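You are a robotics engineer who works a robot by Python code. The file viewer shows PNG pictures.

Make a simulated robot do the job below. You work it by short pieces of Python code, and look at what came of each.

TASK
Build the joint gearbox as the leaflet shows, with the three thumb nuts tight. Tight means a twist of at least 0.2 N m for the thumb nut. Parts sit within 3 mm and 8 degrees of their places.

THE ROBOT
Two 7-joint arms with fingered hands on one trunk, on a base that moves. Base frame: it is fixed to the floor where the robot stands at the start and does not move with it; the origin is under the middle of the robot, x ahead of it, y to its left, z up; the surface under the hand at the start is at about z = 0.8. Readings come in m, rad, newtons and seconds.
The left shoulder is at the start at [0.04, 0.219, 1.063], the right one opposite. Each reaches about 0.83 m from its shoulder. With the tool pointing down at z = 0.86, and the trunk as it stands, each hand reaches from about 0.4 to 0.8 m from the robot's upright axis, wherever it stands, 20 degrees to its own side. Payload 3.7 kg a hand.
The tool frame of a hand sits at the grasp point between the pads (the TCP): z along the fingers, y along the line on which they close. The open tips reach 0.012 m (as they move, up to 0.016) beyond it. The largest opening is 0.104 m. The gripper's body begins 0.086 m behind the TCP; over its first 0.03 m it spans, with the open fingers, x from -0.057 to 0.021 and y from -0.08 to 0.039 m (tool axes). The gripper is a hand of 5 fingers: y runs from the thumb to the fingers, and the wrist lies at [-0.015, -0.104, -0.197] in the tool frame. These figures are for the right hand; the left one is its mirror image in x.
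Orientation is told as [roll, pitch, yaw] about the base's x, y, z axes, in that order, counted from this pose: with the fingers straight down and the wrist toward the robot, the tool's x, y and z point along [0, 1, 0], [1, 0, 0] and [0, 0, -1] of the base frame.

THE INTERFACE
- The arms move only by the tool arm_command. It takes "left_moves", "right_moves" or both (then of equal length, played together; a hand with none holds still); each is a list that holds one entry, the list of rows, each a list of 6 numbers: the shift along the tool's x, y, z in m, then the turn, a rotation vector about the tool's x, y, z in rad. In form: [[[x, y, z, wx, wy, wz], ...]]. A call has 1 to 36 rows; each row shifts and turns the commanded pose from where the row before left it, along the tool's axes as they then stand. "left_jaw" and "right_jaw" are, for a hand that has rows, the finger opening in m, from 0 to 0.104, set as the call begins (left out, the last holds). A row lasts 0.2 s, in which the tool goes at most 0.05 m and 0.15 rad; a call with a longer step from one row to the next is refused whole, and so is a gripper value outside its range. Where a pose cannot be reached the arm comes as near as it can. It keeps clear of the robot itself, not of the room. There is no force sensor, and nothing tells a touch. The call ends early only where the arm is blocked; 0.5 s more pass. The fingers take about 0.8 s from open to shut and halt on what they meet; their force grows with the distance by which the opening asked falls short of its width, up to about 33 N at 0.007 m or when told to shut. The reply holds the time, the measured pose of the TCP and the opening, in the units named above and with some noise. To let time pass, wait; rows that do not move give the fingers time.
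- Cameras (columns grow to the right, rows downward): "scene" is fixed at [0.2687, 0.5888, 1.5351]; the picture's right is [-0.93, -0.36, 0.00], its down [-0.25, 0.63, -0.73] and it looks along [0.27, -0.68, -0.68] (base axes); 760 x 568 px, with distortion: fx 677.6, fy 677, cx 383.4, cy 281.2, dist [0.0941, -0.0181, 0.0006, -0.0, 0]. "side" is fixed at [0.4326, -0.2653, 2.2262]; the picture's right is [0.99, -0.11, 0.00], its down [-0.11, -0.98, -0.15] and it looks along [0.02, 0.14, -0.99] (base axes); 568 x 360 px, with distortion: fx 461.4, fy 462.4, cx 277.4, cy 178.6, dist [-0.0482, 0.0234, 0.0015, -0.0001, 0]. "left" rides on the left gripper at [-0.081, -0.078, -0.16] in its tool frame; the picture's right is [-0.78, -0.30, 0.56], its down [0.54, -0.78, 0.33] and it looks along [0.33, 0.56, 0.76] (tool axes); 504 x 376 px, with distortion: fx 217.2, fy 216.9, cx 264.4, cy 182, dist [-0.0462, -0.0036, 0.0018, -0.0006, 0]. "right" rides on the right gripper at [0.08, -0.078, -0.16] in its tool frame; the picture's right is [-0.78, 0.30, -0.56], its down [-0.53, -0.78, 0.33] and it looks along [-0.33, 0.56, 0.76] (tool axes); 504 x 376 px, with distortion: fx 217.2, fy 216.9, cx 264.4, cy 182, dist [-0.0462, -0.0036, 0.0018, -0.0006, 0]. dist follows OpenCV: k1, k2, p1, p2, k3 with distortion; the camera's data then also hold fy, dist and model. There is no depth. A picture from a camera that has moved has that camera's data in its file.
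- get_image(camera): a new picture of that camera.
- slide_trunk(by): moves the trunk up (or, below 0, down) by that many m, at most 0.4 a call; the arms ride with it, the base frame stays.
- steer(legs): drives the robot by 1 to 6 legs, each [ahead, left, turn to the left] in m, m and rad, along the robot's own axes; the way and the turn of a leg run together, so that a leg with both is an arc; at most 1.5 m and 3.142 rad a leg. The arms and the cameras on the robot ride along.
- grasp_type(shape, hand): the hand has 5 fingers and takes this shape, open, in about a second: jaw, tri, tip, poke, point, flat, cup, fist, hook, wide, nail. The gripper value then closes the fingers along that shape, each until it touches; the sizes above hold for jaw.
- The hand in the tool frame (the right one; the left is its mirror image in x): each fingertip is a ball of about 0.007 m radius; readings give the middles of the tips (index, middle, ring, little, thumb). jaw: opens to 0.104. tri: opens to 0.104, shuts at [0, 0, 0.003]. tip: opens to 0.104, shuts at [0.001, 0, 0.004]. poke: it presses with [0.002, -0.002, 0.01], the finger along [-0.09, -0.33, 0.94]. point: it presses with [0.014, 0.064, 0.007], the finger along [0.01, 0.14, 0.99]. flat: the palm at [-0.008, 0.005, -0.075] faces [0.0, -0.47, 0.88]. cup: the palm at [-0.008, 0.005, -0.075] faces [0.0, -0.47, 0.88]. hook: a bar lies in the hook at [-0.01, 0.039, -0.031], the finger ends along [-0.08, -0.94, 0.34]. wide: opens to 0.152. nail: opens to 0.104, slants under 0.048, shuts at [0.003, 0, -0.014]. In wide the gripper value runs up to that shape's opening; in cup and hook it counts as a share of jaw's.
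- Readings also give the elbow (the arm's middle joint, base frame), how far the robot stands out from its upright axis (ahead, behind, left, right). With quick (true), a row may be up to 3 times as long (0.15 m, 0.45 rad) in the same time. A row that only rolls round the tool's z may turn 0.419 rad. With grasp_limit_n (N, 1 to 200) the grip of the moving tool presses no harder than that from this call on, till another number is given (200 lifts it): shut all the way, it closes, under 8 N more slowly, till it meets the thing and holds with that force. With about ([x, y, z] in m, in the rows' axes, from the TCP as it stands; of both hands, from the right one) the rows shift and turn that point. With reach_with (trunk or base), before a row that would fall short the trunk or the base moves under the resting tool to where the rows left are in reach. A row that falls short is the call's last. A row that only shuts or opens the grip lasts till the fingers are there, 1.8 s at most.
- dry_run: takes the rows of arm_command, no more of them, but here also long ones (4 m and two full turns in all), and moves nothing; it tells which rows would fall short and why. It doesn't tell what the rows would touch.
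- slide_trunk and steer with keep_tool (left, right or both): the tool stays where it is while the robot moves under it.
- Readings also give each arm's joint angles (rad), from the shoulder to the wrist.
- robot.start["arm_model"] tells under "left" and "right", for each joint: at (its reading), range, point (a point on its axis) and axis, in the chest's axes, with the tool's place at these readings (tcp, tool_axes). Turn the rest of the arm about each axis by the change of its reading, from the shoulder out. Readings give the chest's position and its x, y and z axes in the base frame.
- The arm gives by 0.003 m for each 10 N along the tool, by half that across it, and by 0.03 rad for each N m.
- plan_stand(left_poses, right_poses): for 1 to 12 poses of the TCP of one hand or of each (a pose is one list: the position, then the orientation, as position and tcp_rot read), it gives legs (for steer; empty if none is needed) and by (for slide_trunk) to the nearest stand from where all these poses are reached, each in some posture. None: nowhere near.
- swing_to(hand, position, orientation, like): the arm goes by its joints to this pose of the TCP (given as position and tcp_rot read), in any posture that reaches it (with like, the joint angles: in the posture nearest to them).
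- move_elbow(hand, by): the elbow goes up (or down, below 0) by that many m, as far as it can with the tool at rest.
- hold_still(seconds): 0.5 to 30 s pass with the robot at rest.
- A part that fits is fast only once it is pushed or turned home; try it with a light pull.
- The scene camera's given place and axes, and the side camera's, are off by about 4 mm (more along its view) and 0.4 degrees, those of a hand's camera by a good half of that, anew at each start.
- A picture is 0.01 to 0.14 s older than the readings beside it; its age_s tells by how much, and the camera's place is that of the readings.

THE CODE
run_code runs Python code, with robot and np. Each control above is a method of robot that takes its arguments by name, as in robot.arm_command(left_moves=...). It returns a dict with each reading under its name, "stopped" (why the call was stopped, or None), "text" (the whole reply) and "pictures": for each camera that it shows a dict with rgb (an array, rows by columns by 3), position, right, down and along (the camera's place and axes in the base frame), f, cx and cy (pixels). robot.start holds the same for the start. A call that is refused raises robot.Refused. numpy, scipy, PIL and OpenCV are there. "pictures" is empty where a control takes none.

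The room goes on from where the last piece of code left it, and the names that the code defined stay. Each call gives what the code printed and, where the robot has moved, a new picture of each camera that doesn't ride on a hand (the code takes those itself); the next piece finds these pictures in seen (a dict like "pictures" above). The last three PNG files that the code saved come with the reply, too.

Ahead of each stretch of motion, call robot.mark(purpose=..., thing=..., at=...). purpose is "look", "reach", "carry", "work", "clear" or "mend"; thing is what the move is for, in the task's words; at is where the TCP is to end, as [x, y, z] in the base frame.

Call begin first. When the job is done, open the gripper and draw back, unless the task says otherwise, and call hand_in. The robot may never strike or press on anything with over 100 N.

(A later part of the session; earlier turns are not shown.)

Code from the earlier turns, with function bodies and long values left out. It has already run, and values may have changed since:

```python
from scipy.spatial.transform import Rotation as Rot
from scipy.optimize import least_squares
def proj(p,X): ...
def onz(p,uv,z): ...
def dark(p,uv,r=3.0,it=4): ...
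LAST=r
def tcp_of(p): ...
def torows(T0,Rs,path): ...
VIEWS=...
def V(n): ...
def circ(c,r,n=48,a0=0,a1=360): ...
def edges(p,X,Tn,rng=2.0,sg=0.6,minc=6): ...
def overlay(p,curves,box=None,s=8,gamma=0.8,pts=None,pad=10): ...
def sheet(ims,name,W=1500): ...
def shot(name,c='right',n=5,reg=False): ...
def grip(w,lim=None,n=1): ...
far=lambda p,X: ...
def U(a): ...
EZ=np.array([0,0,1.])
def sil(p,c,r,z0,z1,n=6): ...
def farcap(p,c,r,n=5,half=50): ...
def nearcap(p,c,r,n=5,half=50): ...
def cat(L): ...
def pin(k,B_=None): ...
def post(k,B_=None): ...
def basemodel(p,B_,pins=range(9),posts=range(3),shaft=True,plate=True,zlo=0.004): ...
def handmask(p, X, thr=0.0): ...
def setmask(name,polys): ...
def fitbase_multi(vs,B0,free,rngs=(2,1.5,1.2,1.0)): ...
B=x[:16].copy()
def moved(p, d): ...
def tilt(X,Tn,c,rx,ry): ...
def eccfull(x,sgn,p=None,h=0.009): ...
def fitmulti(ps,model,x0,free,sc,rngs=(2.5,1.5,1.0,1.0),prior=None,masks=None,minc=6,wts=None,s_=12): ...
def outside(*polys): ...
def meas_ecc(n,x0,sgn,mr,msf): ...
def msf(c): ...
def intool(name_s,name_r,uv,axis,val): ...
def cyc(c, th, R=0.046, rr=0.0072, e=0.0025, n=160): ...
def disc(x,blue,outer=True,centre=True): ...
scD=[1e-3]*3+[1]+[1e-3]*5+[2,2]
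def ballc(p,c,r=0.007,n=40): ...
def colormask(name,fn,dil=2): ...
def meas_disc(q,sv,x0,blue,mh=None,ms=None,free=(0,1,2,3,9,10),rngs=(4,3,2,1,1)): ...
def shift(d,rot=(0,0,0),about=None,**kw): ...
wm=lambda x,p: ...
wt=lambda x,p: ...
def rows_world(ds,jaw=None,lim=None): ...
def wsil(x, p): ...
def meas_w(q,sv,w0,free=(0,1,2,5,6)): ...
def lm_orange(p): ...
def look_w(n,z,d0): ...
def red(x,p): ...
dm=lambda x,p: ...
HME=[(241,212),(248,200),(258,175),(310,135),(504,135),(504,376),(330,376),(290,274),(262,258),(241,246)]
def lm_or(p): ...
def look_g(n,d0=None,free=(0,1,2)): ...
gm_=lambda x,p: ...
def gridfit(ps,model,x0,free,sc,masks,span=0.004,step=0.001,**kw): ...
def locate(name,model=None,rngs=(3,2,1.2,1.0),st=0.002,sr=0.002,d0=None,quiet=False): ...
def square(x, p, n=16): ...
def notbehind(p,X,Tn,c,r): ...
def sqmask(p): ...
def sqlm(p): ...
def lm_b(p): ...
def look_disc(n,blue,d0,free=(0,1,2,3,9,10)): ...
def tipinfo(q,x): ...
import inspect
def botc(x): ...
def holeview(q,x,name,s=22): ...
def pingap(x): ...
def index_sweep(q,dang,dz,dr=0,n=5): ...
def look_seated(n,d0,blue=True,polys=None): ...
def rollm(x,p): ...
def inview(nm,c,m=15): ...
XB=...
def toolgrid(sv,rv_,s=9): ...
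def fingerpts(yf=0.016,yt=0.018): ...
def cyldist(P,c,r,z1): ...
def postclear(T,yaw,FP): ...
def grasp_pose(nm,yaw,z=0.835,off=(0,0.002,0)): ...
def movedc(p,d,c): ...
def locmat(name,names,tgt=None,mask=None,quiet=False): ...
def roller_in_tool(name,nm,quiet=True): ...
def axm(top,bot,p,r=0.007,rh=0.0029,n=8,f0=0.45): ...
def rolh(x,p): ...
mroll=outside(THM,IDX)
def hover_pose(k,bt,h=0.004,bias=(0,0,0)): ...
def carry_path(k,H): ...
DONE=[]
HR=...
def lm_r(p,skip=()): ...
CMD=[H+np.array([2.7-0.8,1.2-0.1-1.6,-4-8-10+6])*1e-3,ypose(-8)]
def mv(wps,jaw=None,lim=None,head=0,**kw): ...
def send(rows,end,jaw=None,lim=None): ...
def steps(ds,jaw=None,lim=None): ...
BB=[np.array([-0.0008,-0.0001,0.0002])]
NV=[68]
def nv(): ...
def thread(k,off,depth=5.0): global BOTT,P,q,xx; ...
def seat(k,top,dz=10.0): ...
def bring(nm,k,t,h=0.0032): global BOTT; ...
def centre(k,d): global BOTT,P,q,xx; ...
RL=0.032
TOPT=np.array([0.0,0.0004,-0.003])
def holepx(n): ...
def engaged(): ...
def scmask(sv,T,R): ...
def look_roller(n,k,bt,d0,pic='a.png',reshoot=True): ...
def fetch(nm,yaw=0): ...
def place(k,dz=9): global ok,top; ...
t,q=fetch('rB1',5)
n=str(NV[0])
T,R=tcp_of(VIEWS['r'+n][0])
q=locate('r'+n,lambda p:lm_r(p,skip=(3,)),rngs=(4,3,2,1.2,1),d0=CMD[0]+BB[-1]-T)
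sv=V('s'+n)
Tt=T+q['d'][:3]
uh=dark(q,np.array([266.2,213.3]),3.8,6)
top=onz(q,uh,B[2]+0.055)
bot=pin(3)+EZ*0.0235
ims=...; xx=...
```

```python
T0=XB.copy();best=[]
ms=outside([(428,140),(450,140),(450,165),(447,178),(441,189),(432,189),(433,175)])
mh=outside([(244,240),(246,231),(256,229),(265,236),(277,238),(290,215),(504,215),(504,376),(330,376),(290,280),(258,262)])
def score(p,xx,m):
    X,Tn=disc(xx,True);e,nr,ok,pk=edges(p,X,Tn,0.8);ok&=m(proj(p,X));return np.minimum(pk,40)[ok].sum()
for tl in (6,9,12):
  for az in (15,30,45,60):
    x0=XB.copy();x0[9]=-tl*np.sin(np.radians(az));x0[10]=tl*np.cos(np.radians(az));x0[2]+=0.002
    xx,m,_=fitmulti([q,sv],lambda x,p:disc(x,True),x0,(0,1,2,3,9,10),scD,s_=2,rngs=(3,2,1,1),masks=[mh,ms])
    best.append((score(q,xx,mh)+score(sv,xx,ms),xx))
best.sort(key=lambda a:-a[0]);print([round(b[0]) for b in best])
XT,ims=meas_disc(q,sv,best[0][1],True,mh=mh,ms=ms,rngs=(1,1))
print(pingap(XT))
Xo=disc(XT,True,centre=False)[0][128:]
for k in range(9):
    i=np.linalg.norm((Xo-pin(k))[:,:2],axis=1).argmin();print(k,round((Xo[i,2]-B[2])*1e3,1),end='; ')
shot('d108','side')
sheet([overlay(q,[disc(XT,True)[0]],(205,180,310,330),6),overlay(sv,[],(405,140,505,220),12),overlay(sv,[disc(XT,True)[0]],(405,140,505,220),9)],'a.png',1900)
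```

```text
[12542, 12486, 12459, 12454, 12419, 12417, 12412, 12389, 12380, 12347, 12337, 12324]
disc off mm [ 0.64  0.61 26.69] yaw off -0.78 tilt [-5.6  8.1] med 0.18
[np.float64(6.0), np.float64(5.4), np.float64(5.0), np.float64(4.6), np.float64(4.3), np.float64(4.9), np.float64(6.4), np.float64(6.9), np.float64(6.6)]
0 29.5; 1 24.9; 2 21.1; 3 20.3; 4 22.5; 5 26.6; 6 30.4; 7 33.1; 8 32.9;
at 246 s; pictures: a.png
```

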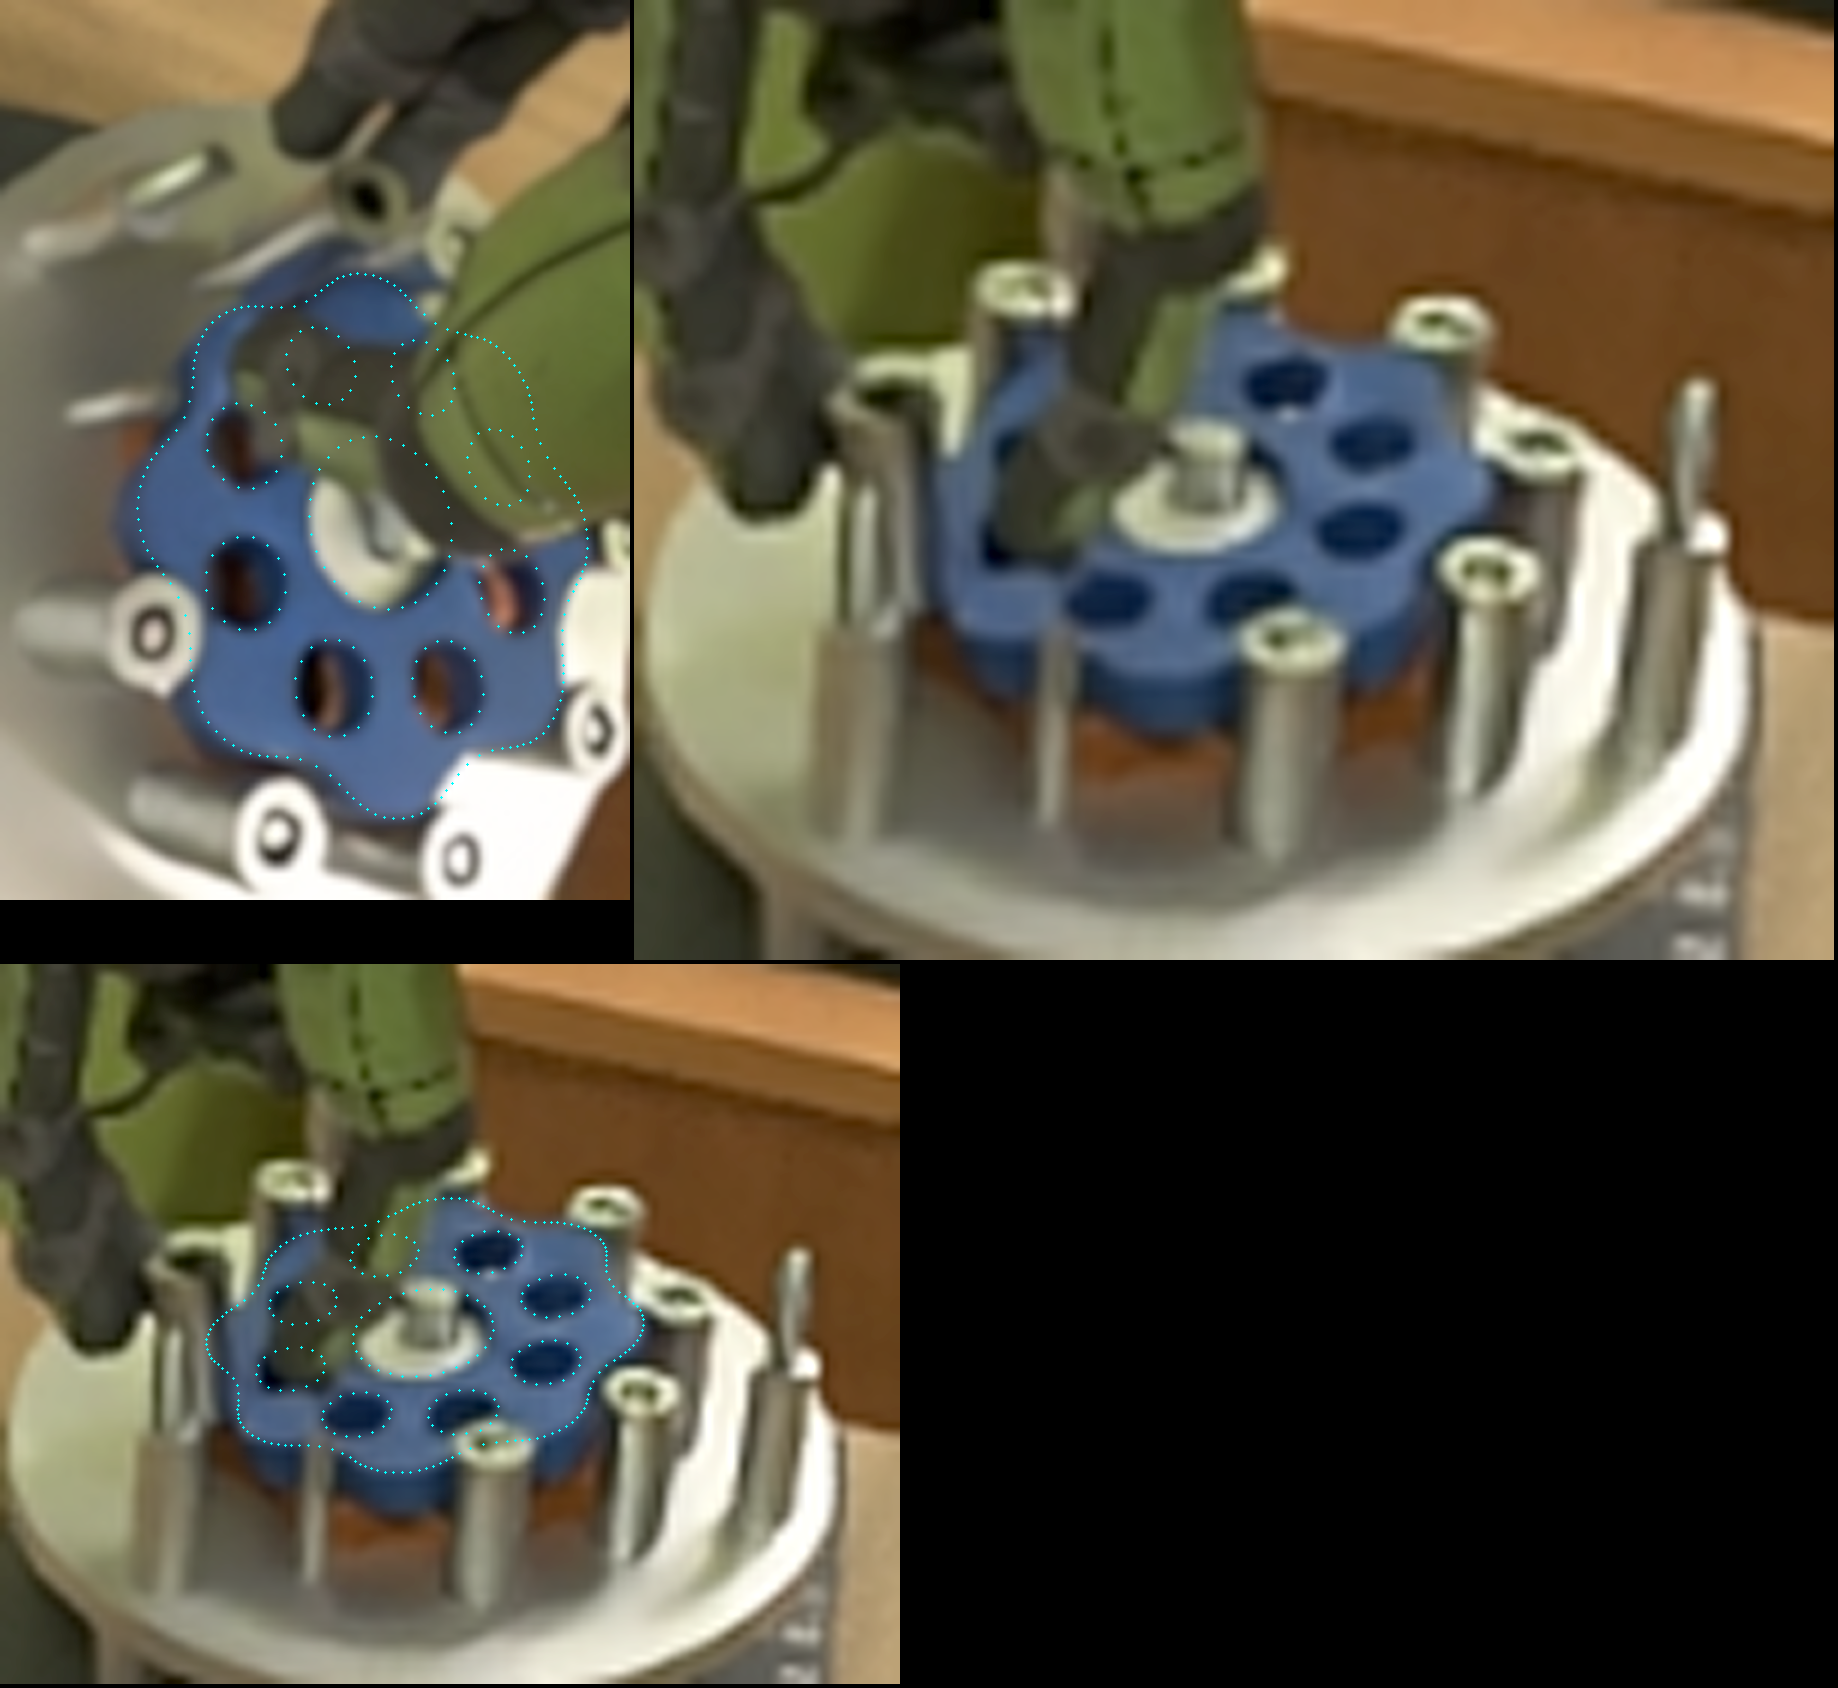

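```python
robot.mark(purpose='mend',thing='roller',at=[float(v) for v in CMD[0]+[0.002,0,0.006]])
steps([(1.9,0.1,0.5),(0,0,0),(0,0,0)],jaw=0.003,lim=6)
print(np.round(np.array(LAST['right_fingertips'])[[0,1,4]]*1e3,1).tolist())
def look_all(k,x0d,top_z,pic='a.png'):
    global q,sv,xx,XT
    n=nv();shot('r'+n);shot('s'+n,'scene');setmask('r'+n,[HR,HME]);T,R=tcp_of(VIEWS['r'+n][0]);q=locate('r'+n,lambda p:cat([basemodel(p,B,pins=[4],shaft=False,zlo=0.012),sqlm(p)]),rngs=(4,3,2,1.2,1),d0=CMD[0]+BB[-1]-T);sv=V('s'+n)
    Tt=T+q['d'][:3];print('TCP off pin',np.round((Tt-pin(k))*1e3,1),'bias',np.round((Tt-CMD[0])*1e3,1))
    u=proj(sv,pin(k)+EZ*0.03)[0].astype(int)
    return Tt,R,[overlay(q,[disc(XB,True)[0][128:]],(205,180,310,300),7),overlay(sv,[disc(XB,True)[0]],(405,140,505,220),11)]
Tt,R,ims=look_all(3,XT,0.052);sheet(ims,'a.png',1900)
```

```text
t 246.9 3 rows [ 0.5306 -0.3059  0.9028] rpy [-0.25 -0.19 -7.98] err mm [-2.1  1.5  2.1] w 0.0067 stopped None j [2.054, 1.59, -1.915, 2.025, -1.972, 1.23, -2.34]
[[8.9, 8.2, 3.6], [-8.7, 9.0, 5.2], [-0.4, -12.7, 2.2]]
r109 shift mm [ 0.94  1.12 -2.03] turn deg [0.02 0.02 0.02] med 0.2 n 137
TCP off pin [ 0.2  1.7 43.7] bias [-1.1  2.6  0.1]
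at 247 s; pictures: scene, side, a.png
```

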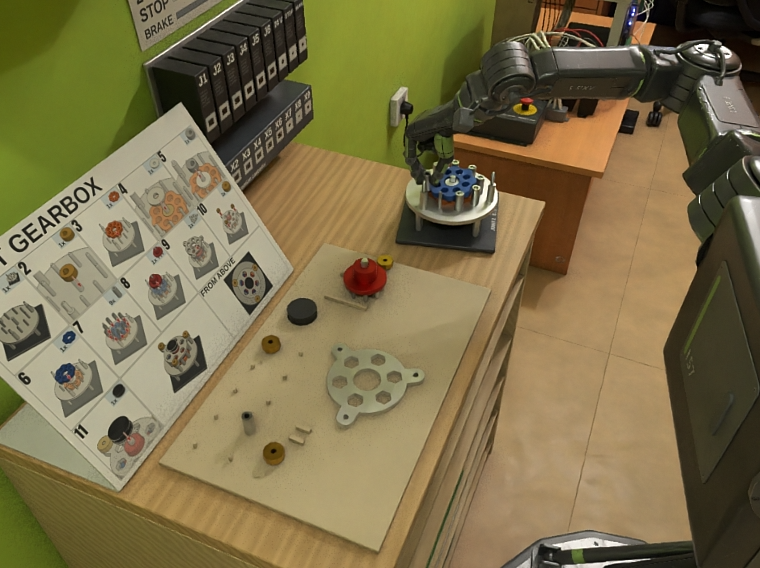

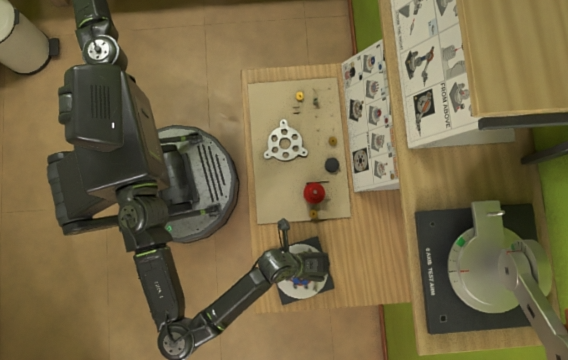

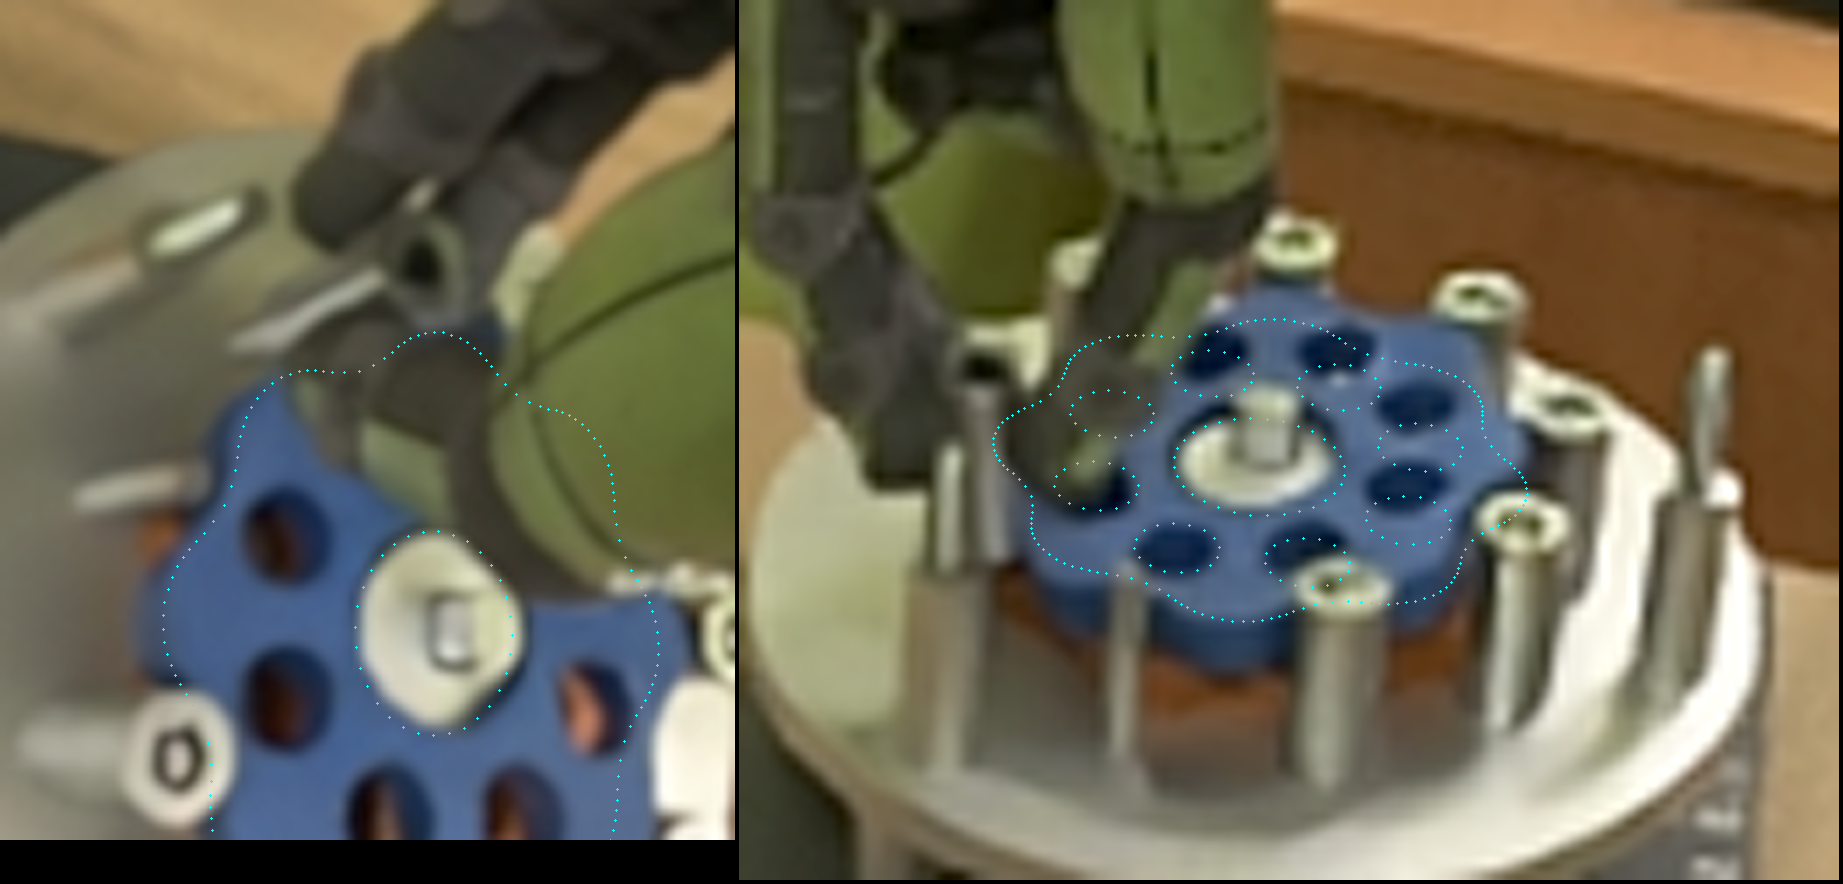

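```python
print(holepx(109))
steps([(0,0,2.5),(0,-0.3,3.0)])
Tt,R,ims=look_all(3,XT,0.057);sheet(ims,'a.png',1900);print(holepx(NV[0]))
```

```text
[264.7242 217.4881]
t 247.8 2 rows [ 0.5315 -0.3062  0.907 ] rpy [-0.22 -0.16 -7.94] err mm [-1.2  1.5  0.8] w 0.0046 stopped None j [2.059, 1.59, -1.902, 2.021, -1.962, 1.244, -2.349]
r110 shift mm [ 0.16  0.61 -1.08] turn deg [ 0.05 -0.01 -0.01] med 0.25 n 146
TCP off pin [ 0.3  0.9 48.9] bias [-1.   2.1 -0.3]
[264.681  217.6717]
at 248 s; pictures: scene, side, a.png
```

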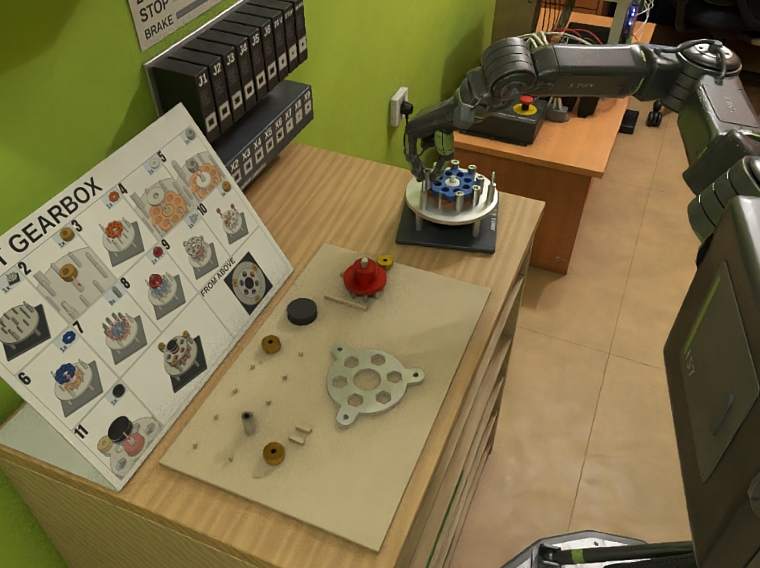

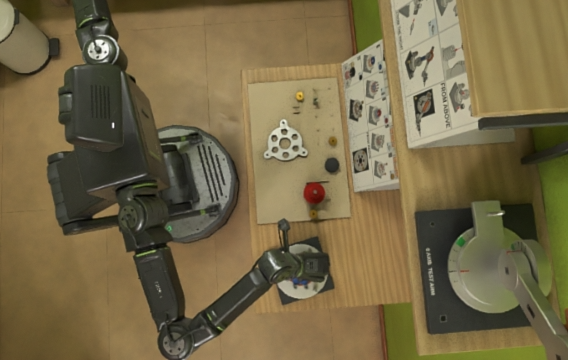

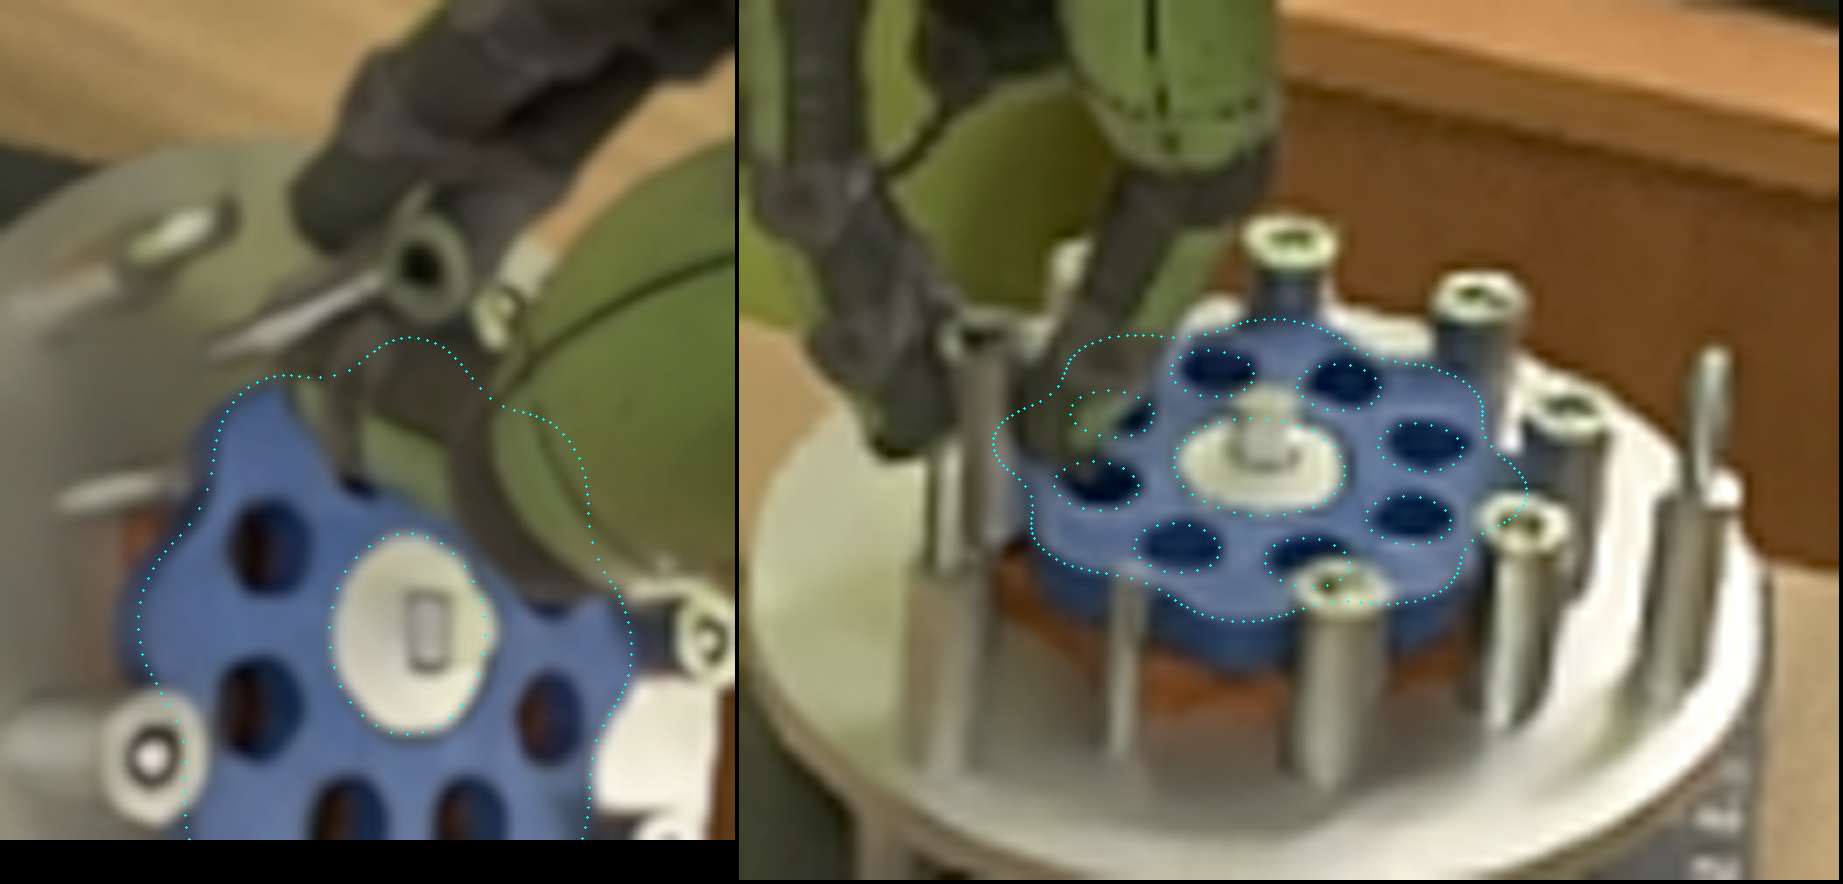

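```python
ms=outside([(405,140),(450,140),(450,165),(443,172),(439,182),(428,183),(405,183)])
mh=outside([(244,236),(246,229),(256,225),(265,230),(277,232),(290,210),(504,210),(504,376),(330,376),(290,268),(258,252)],[(225,255),(240,255),(240,300),(225,300)])
XB2,ims=meas_disc(q,sv,XB,True,mh=mh,ms=ms,rngs=(1.5,1,1));print(pingap(XB2))
n=str(NV[0]);uh=holepx(n)
for z in (0.055,0.056,0.057): print(np.round((onz(q,uh,B[2]+z)-pin(3))*1e3,1))
top=onz(q,uh,B[2]+0.056);bot=pin(3)+EZ*0.024
xx,m,i2=fitmulti([q,sv],rolh,np.r_[bot,(top-bot)[:2]],(0,1,2,3,4),[1e-3]*5,rngs=(1.5,1,1),masks=[mroll,scmask(sv,Tt,R)],minc=4,s_=14)
print(np.round((xx[:3]-pin(3))*1e3,1),np.round(xx[3:]*1e3,1))
sheet(ims+i2,'a.png',1900)
```

```text
disc off mm [-0.29 -0.78 23.65] yaw off -0.93 tilt [0.2 0.1] med 0.18
[np.float64(4.7), np.float64(4.8), np.float64(5.0), np.float64(5.3), np.float64(5.6), np.float64(5.5), np.float64(5.1), np.float64(4.8), np.float64(4.7)]
[ 1.6  0.5 55. ]
[ 1.2  1.1 56. ]
[ 0.7  1.7 57. ]
[-0.4 -0.6 24.2] [1.8 1.7]
at 248 s; pictures: a.png
```

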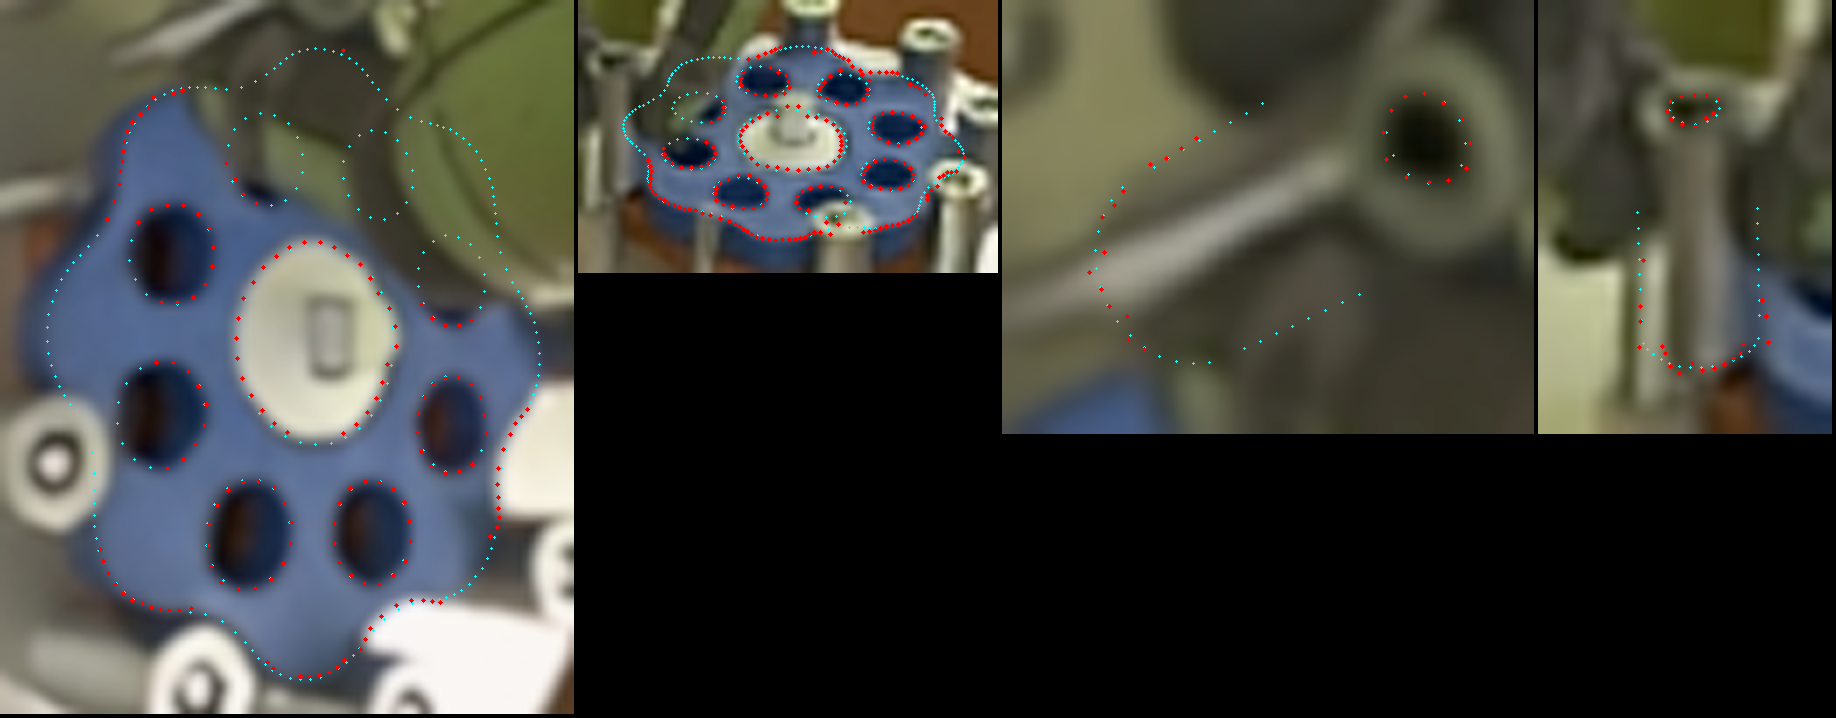

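```python
XB=XB2
def upright(xx,Tt,zc,extra=(0,0,0)):
    rvv=np.array([xx[4],-xx[3],0])/RL;Rm=Rot.from_rotvec(rvv).as_matrix();c=xx[:3]+np.r_[xx[3:],RL]*(B[2]+zc-xx[2])/RL
    d=c+Rm@(Tt-c)-Tt+np.array(extra)*1e-3;return d,Rm
d,Rm=upright(xx,Tt,0.040,(0.1,0.1,0.3));print(d*1e3)
P1=CMD[0]+d;R1=Rm@CMD[1]
path=[(CMD[0]+d/2,Rot.from_rotvec(Rot.from_matrix(Rm).as_rotvec()/2).as_matrix()@CMD[1]),(P1,R1),(P1-[0,0,0.001],R1),(P1-[0,0,0.003],R1),(P1-[0,0,0.005],R1)]
send(torows(CMD[0],CMD[1],path),path[-1])
Tt,R,ims=look_all(3,XT,0.057);sheet(ims,'a.png',1900);print(holepx(NV[0]))
```

```text
[-0.4021 -0.3731  0.2984]
t 249.1 5 rows [ 0.532  -0.3072  0.9021] rpy [ 3.23 -3.   -8.02] err mm [-0.2  0.9  0.6] w 0.0063 stopped None j [2.047, 1.646, -1.906, 2.042, -1.976, 1.159, -2.344]
r111 shift mm [-0.53  0.35 -0.18] turn deg [0.03 0.06 0.03] med 0.21 n 146
TCP off pin [ 0.2 -0.3 44.8] bias [-0.8  1.2  0.4]
[265.1805 216.7145]
at 249 s; pictures: scene, side, a.png
```

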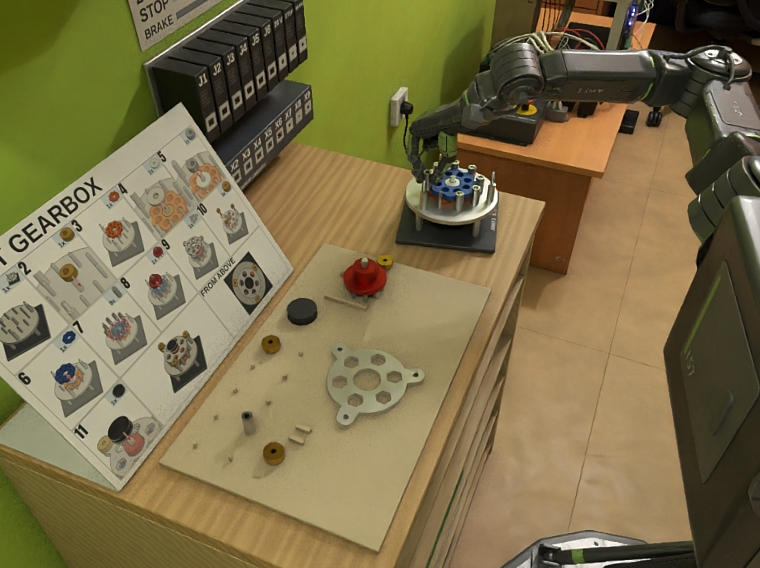

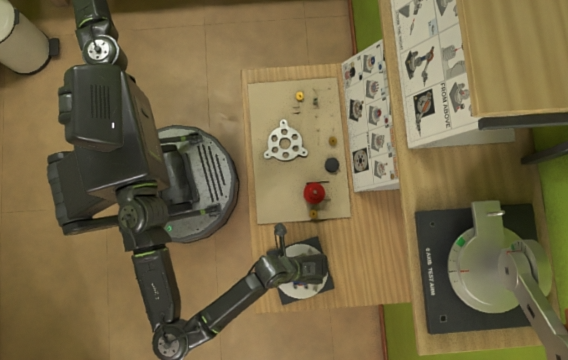

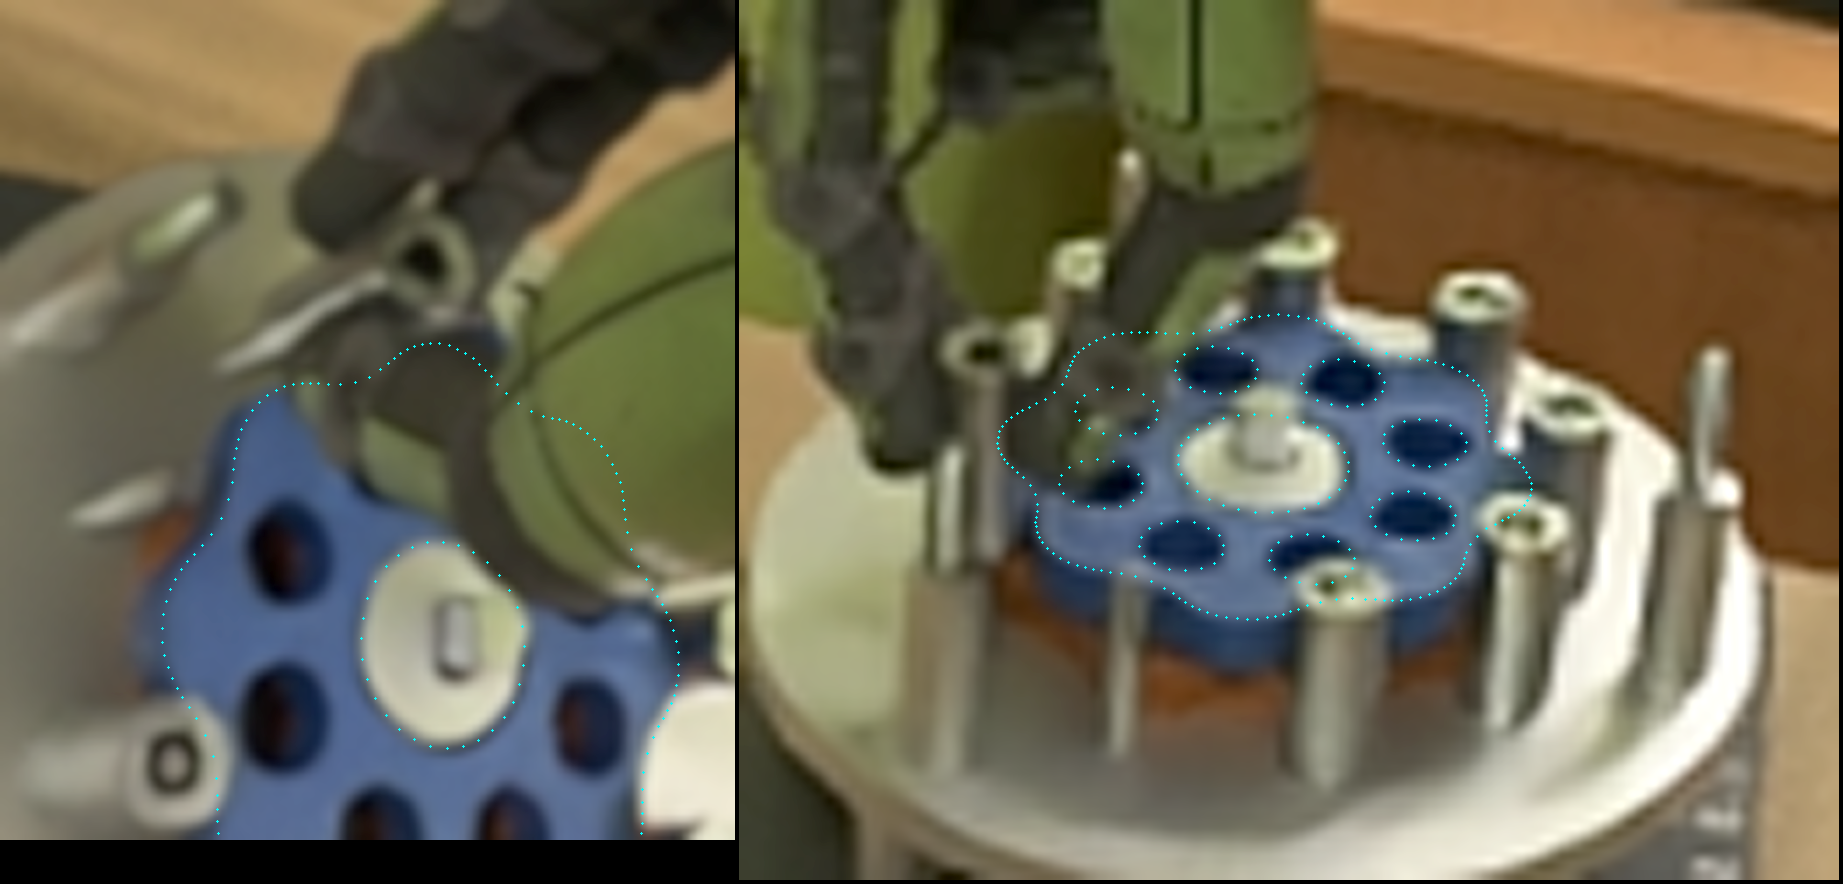

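```python
def topstereo(n,q,g):
    sv=V('s'+str(n));uh=holepx(n);top=onz(q,uh,g);us=dark(sv,proj(sv,top)[0],2.2,8)
    s=least_squares(lambda c:np.r_[(proj(q,c)[0]-uh)/0.15,(proj(sv,c)[0]-us)/0.15],top,x_scale=1e-3);return s.x,s.fun*0.15,us
c,r,us=topstereo(NV[0],q,B[2]+0.052);print(np.round((c-pin(3))*1e3,1),np.round(r,2),us)
print(dark(V('s110'),us-[0,1.3],2.2,8),dark(V('s109'),us+[0,1.3],2.2,8))
sheet([overlay(V('s'+n),[],(412,160,442,205),16,gamma=0.6) for n in ('109','110','111')],'a.png',1900)
```

```text
[ 1.2 -0.4 52.8] [ 0.   -0.01  0.01  0.01] [426.9839 171.5706]
[426.3027 170.2388] [426.798  173.1587]
at 249 s; pictures: a.png
```

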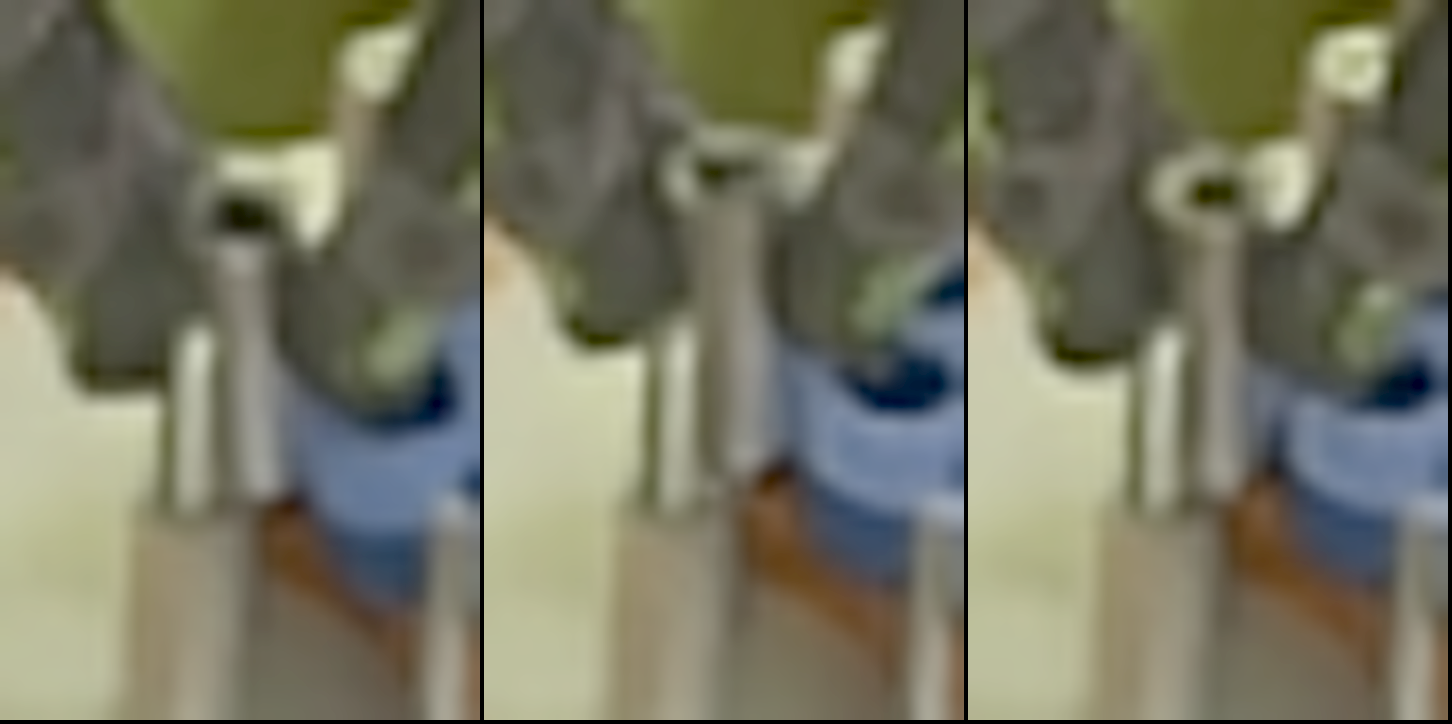

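```python
steps([(0,0.3,-2),(0,0.2,-2)])
robot.mark(purpose='clear',thing='roller',at=[float(v) for v in CMD[0]])
grip(0.022);DONE.append(3)
Tt,R,ims=look_all(3,XT,0.057);ims.append(overlay(sv,[circ(pin(3)+EZ*RL,0.007,24)[0]],(412,160,442,205),12,gamma=0.6));sheet(ims,'a.png',1900)
```

```text
t 249.8 2 rows [ 0.5311 -0.307   0.899 ] rpy [ 3.21 -2.9  -8.06] err mm [-1.2  0.5  1.5] w 0.0063 stopped None j [2.04, 1.644, -1.909, 2.046, -1.983, 1.152, -2.335]
t 251.1 0 rows [ 0.5311 -0.3071  0.8992] rpy [ 3.23 -2.93 -8.05] err mm None w 0.023 stopped None j [2.04, 1.646, -1.909, 2.046, -1.983, 1.15, -2.335]
r112 shift mm [ 0.57  1.03 -0.38] turn deg [ 0.04  0.02 -0.  ] med 0.19 n 136
TCP off pin [ 0.3  0.4 41.7] bias [-0.6  1.5  1.3]
at 251 s; pictures: scene, side, a.png
```

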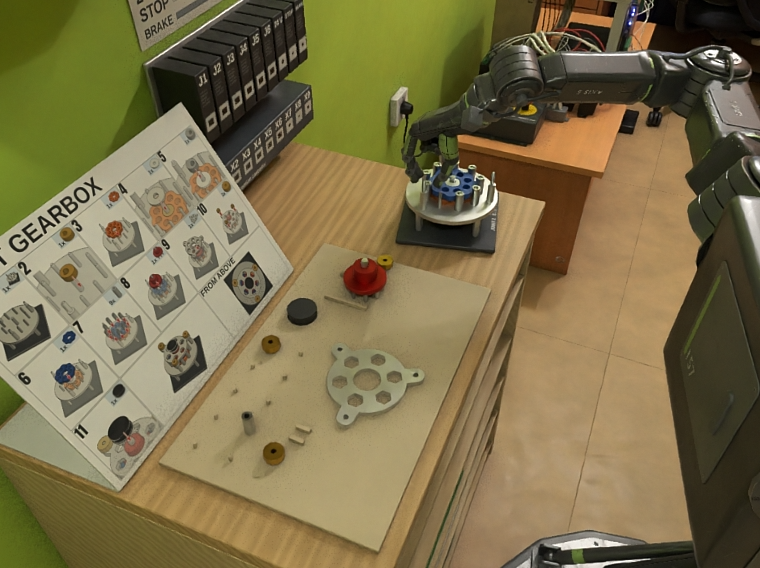

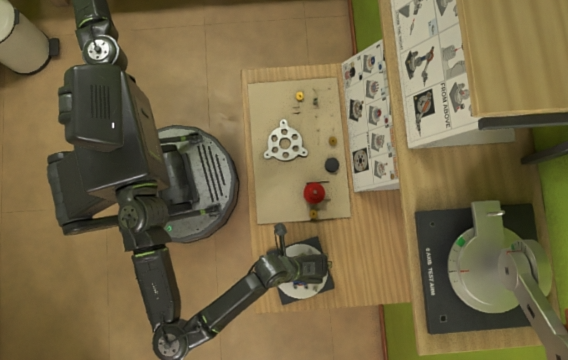

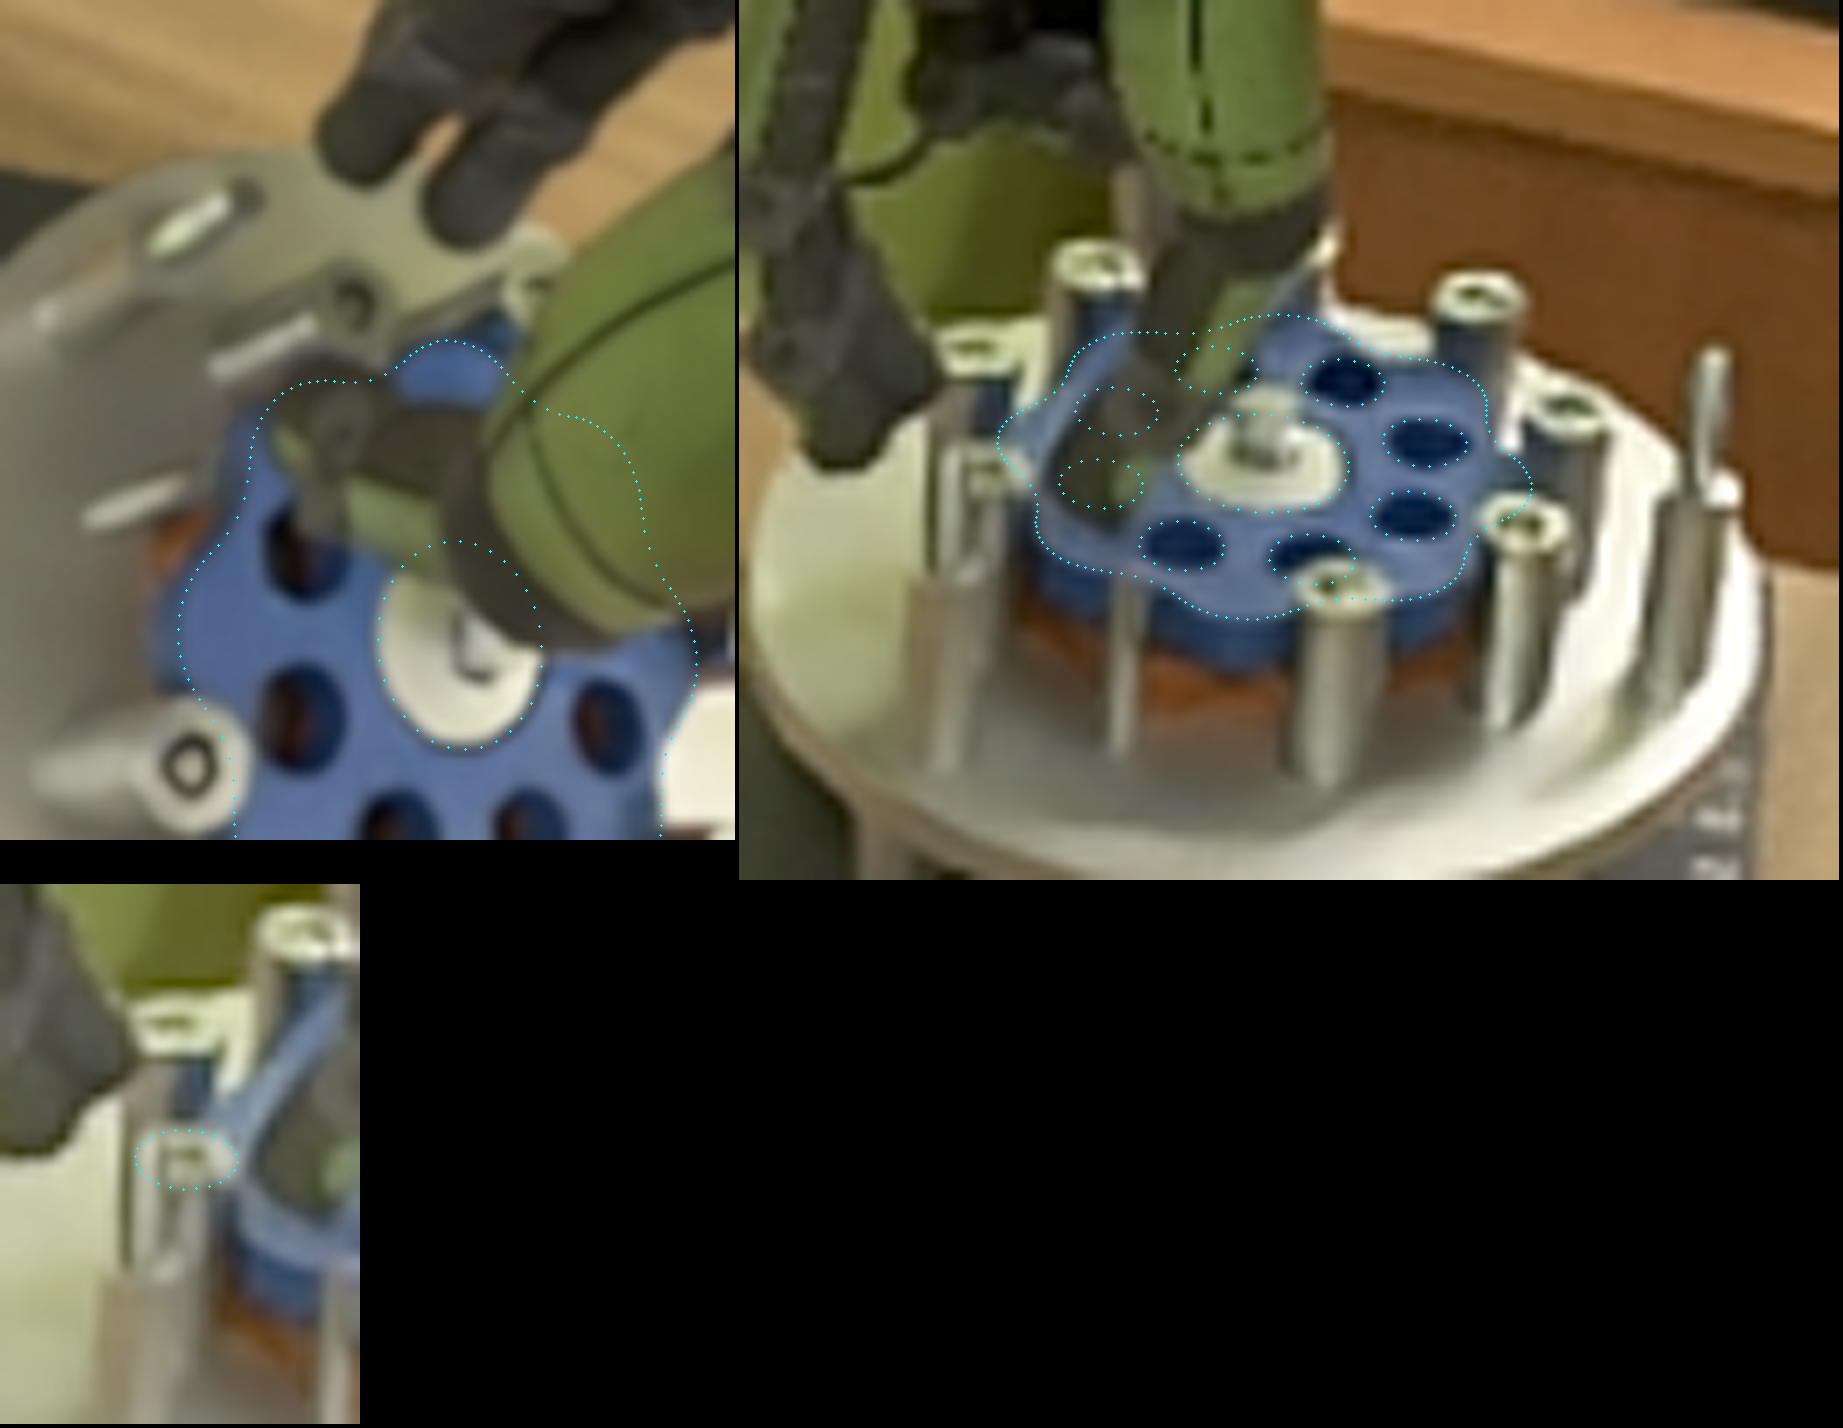

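```python
t,q=fetch('rB2',0)
if np.abs(t-TOPT)[:2].max()<0.0025: xx,q,P=bring('rB2',4,t,h=0.0038)
```

```text
t 255.6 16 rows [0.6054 0.1776 0.8363] rpy [-0.18 -0.05 -0.31] err mm [-0.1  0.9 -0. ] w 0.023 stopped None j [1.744, 0.124, -1.911, 1.368, -2.007, 1.229, -1.571]
rB2 moved [ 0.1 -0.1  0.1] top in tool [-0.4  0.1 -2.4] cam shift [-1.1  1.6 -0.6]
bias [-1.2  2.4 -0.7] off [-0.4 -0.3  0.6]
t 256.7 0 rows [0.6054 0.1781 0.8362] rpy [-0.19 -0.02 -0.28] err mm None w 0.0071 stopped None j [1.742, 0.122, -1.911, 1.367, -2.005, 1.229, -1.571]
[[8.0, 10.0, 4.3], [-9.5, 10.0, 4.0], [0.6, -10.3, 3.2]]
t 261.0 16 rows [ 0.5037 -0.2906  0.9213] rpy [ -0.13  -0.23 -42.42] err mm [-1.6  0.1  1.9] w 0.007 stopped None j [2.143, 1.431, -1.979, 2.15, -2.073, 1.676, -1.587]
r115 shift mm [ 1.44  1.54 -0.12] turn deg [0.07 0.02 0.04] med 0.31 n 133
top stereo in tool [-0.22  1.61 -4.1 ] res [-0.13 -0.11  0.3  -0.08] | top off pin [2.48 1.25 6.77]
hole px [263.53 218.04] rigid: bottom off pin [0.21 1.09 5.67] | fit: [ 1.6  -0.32  5.1 ] lean [ 0.92 -0.26] in tool [-1.9   1.88 29.58] med 0.21
bias [-0.2  1.7  1.7]
at 261 s; pictures: scene, side, a.png
```

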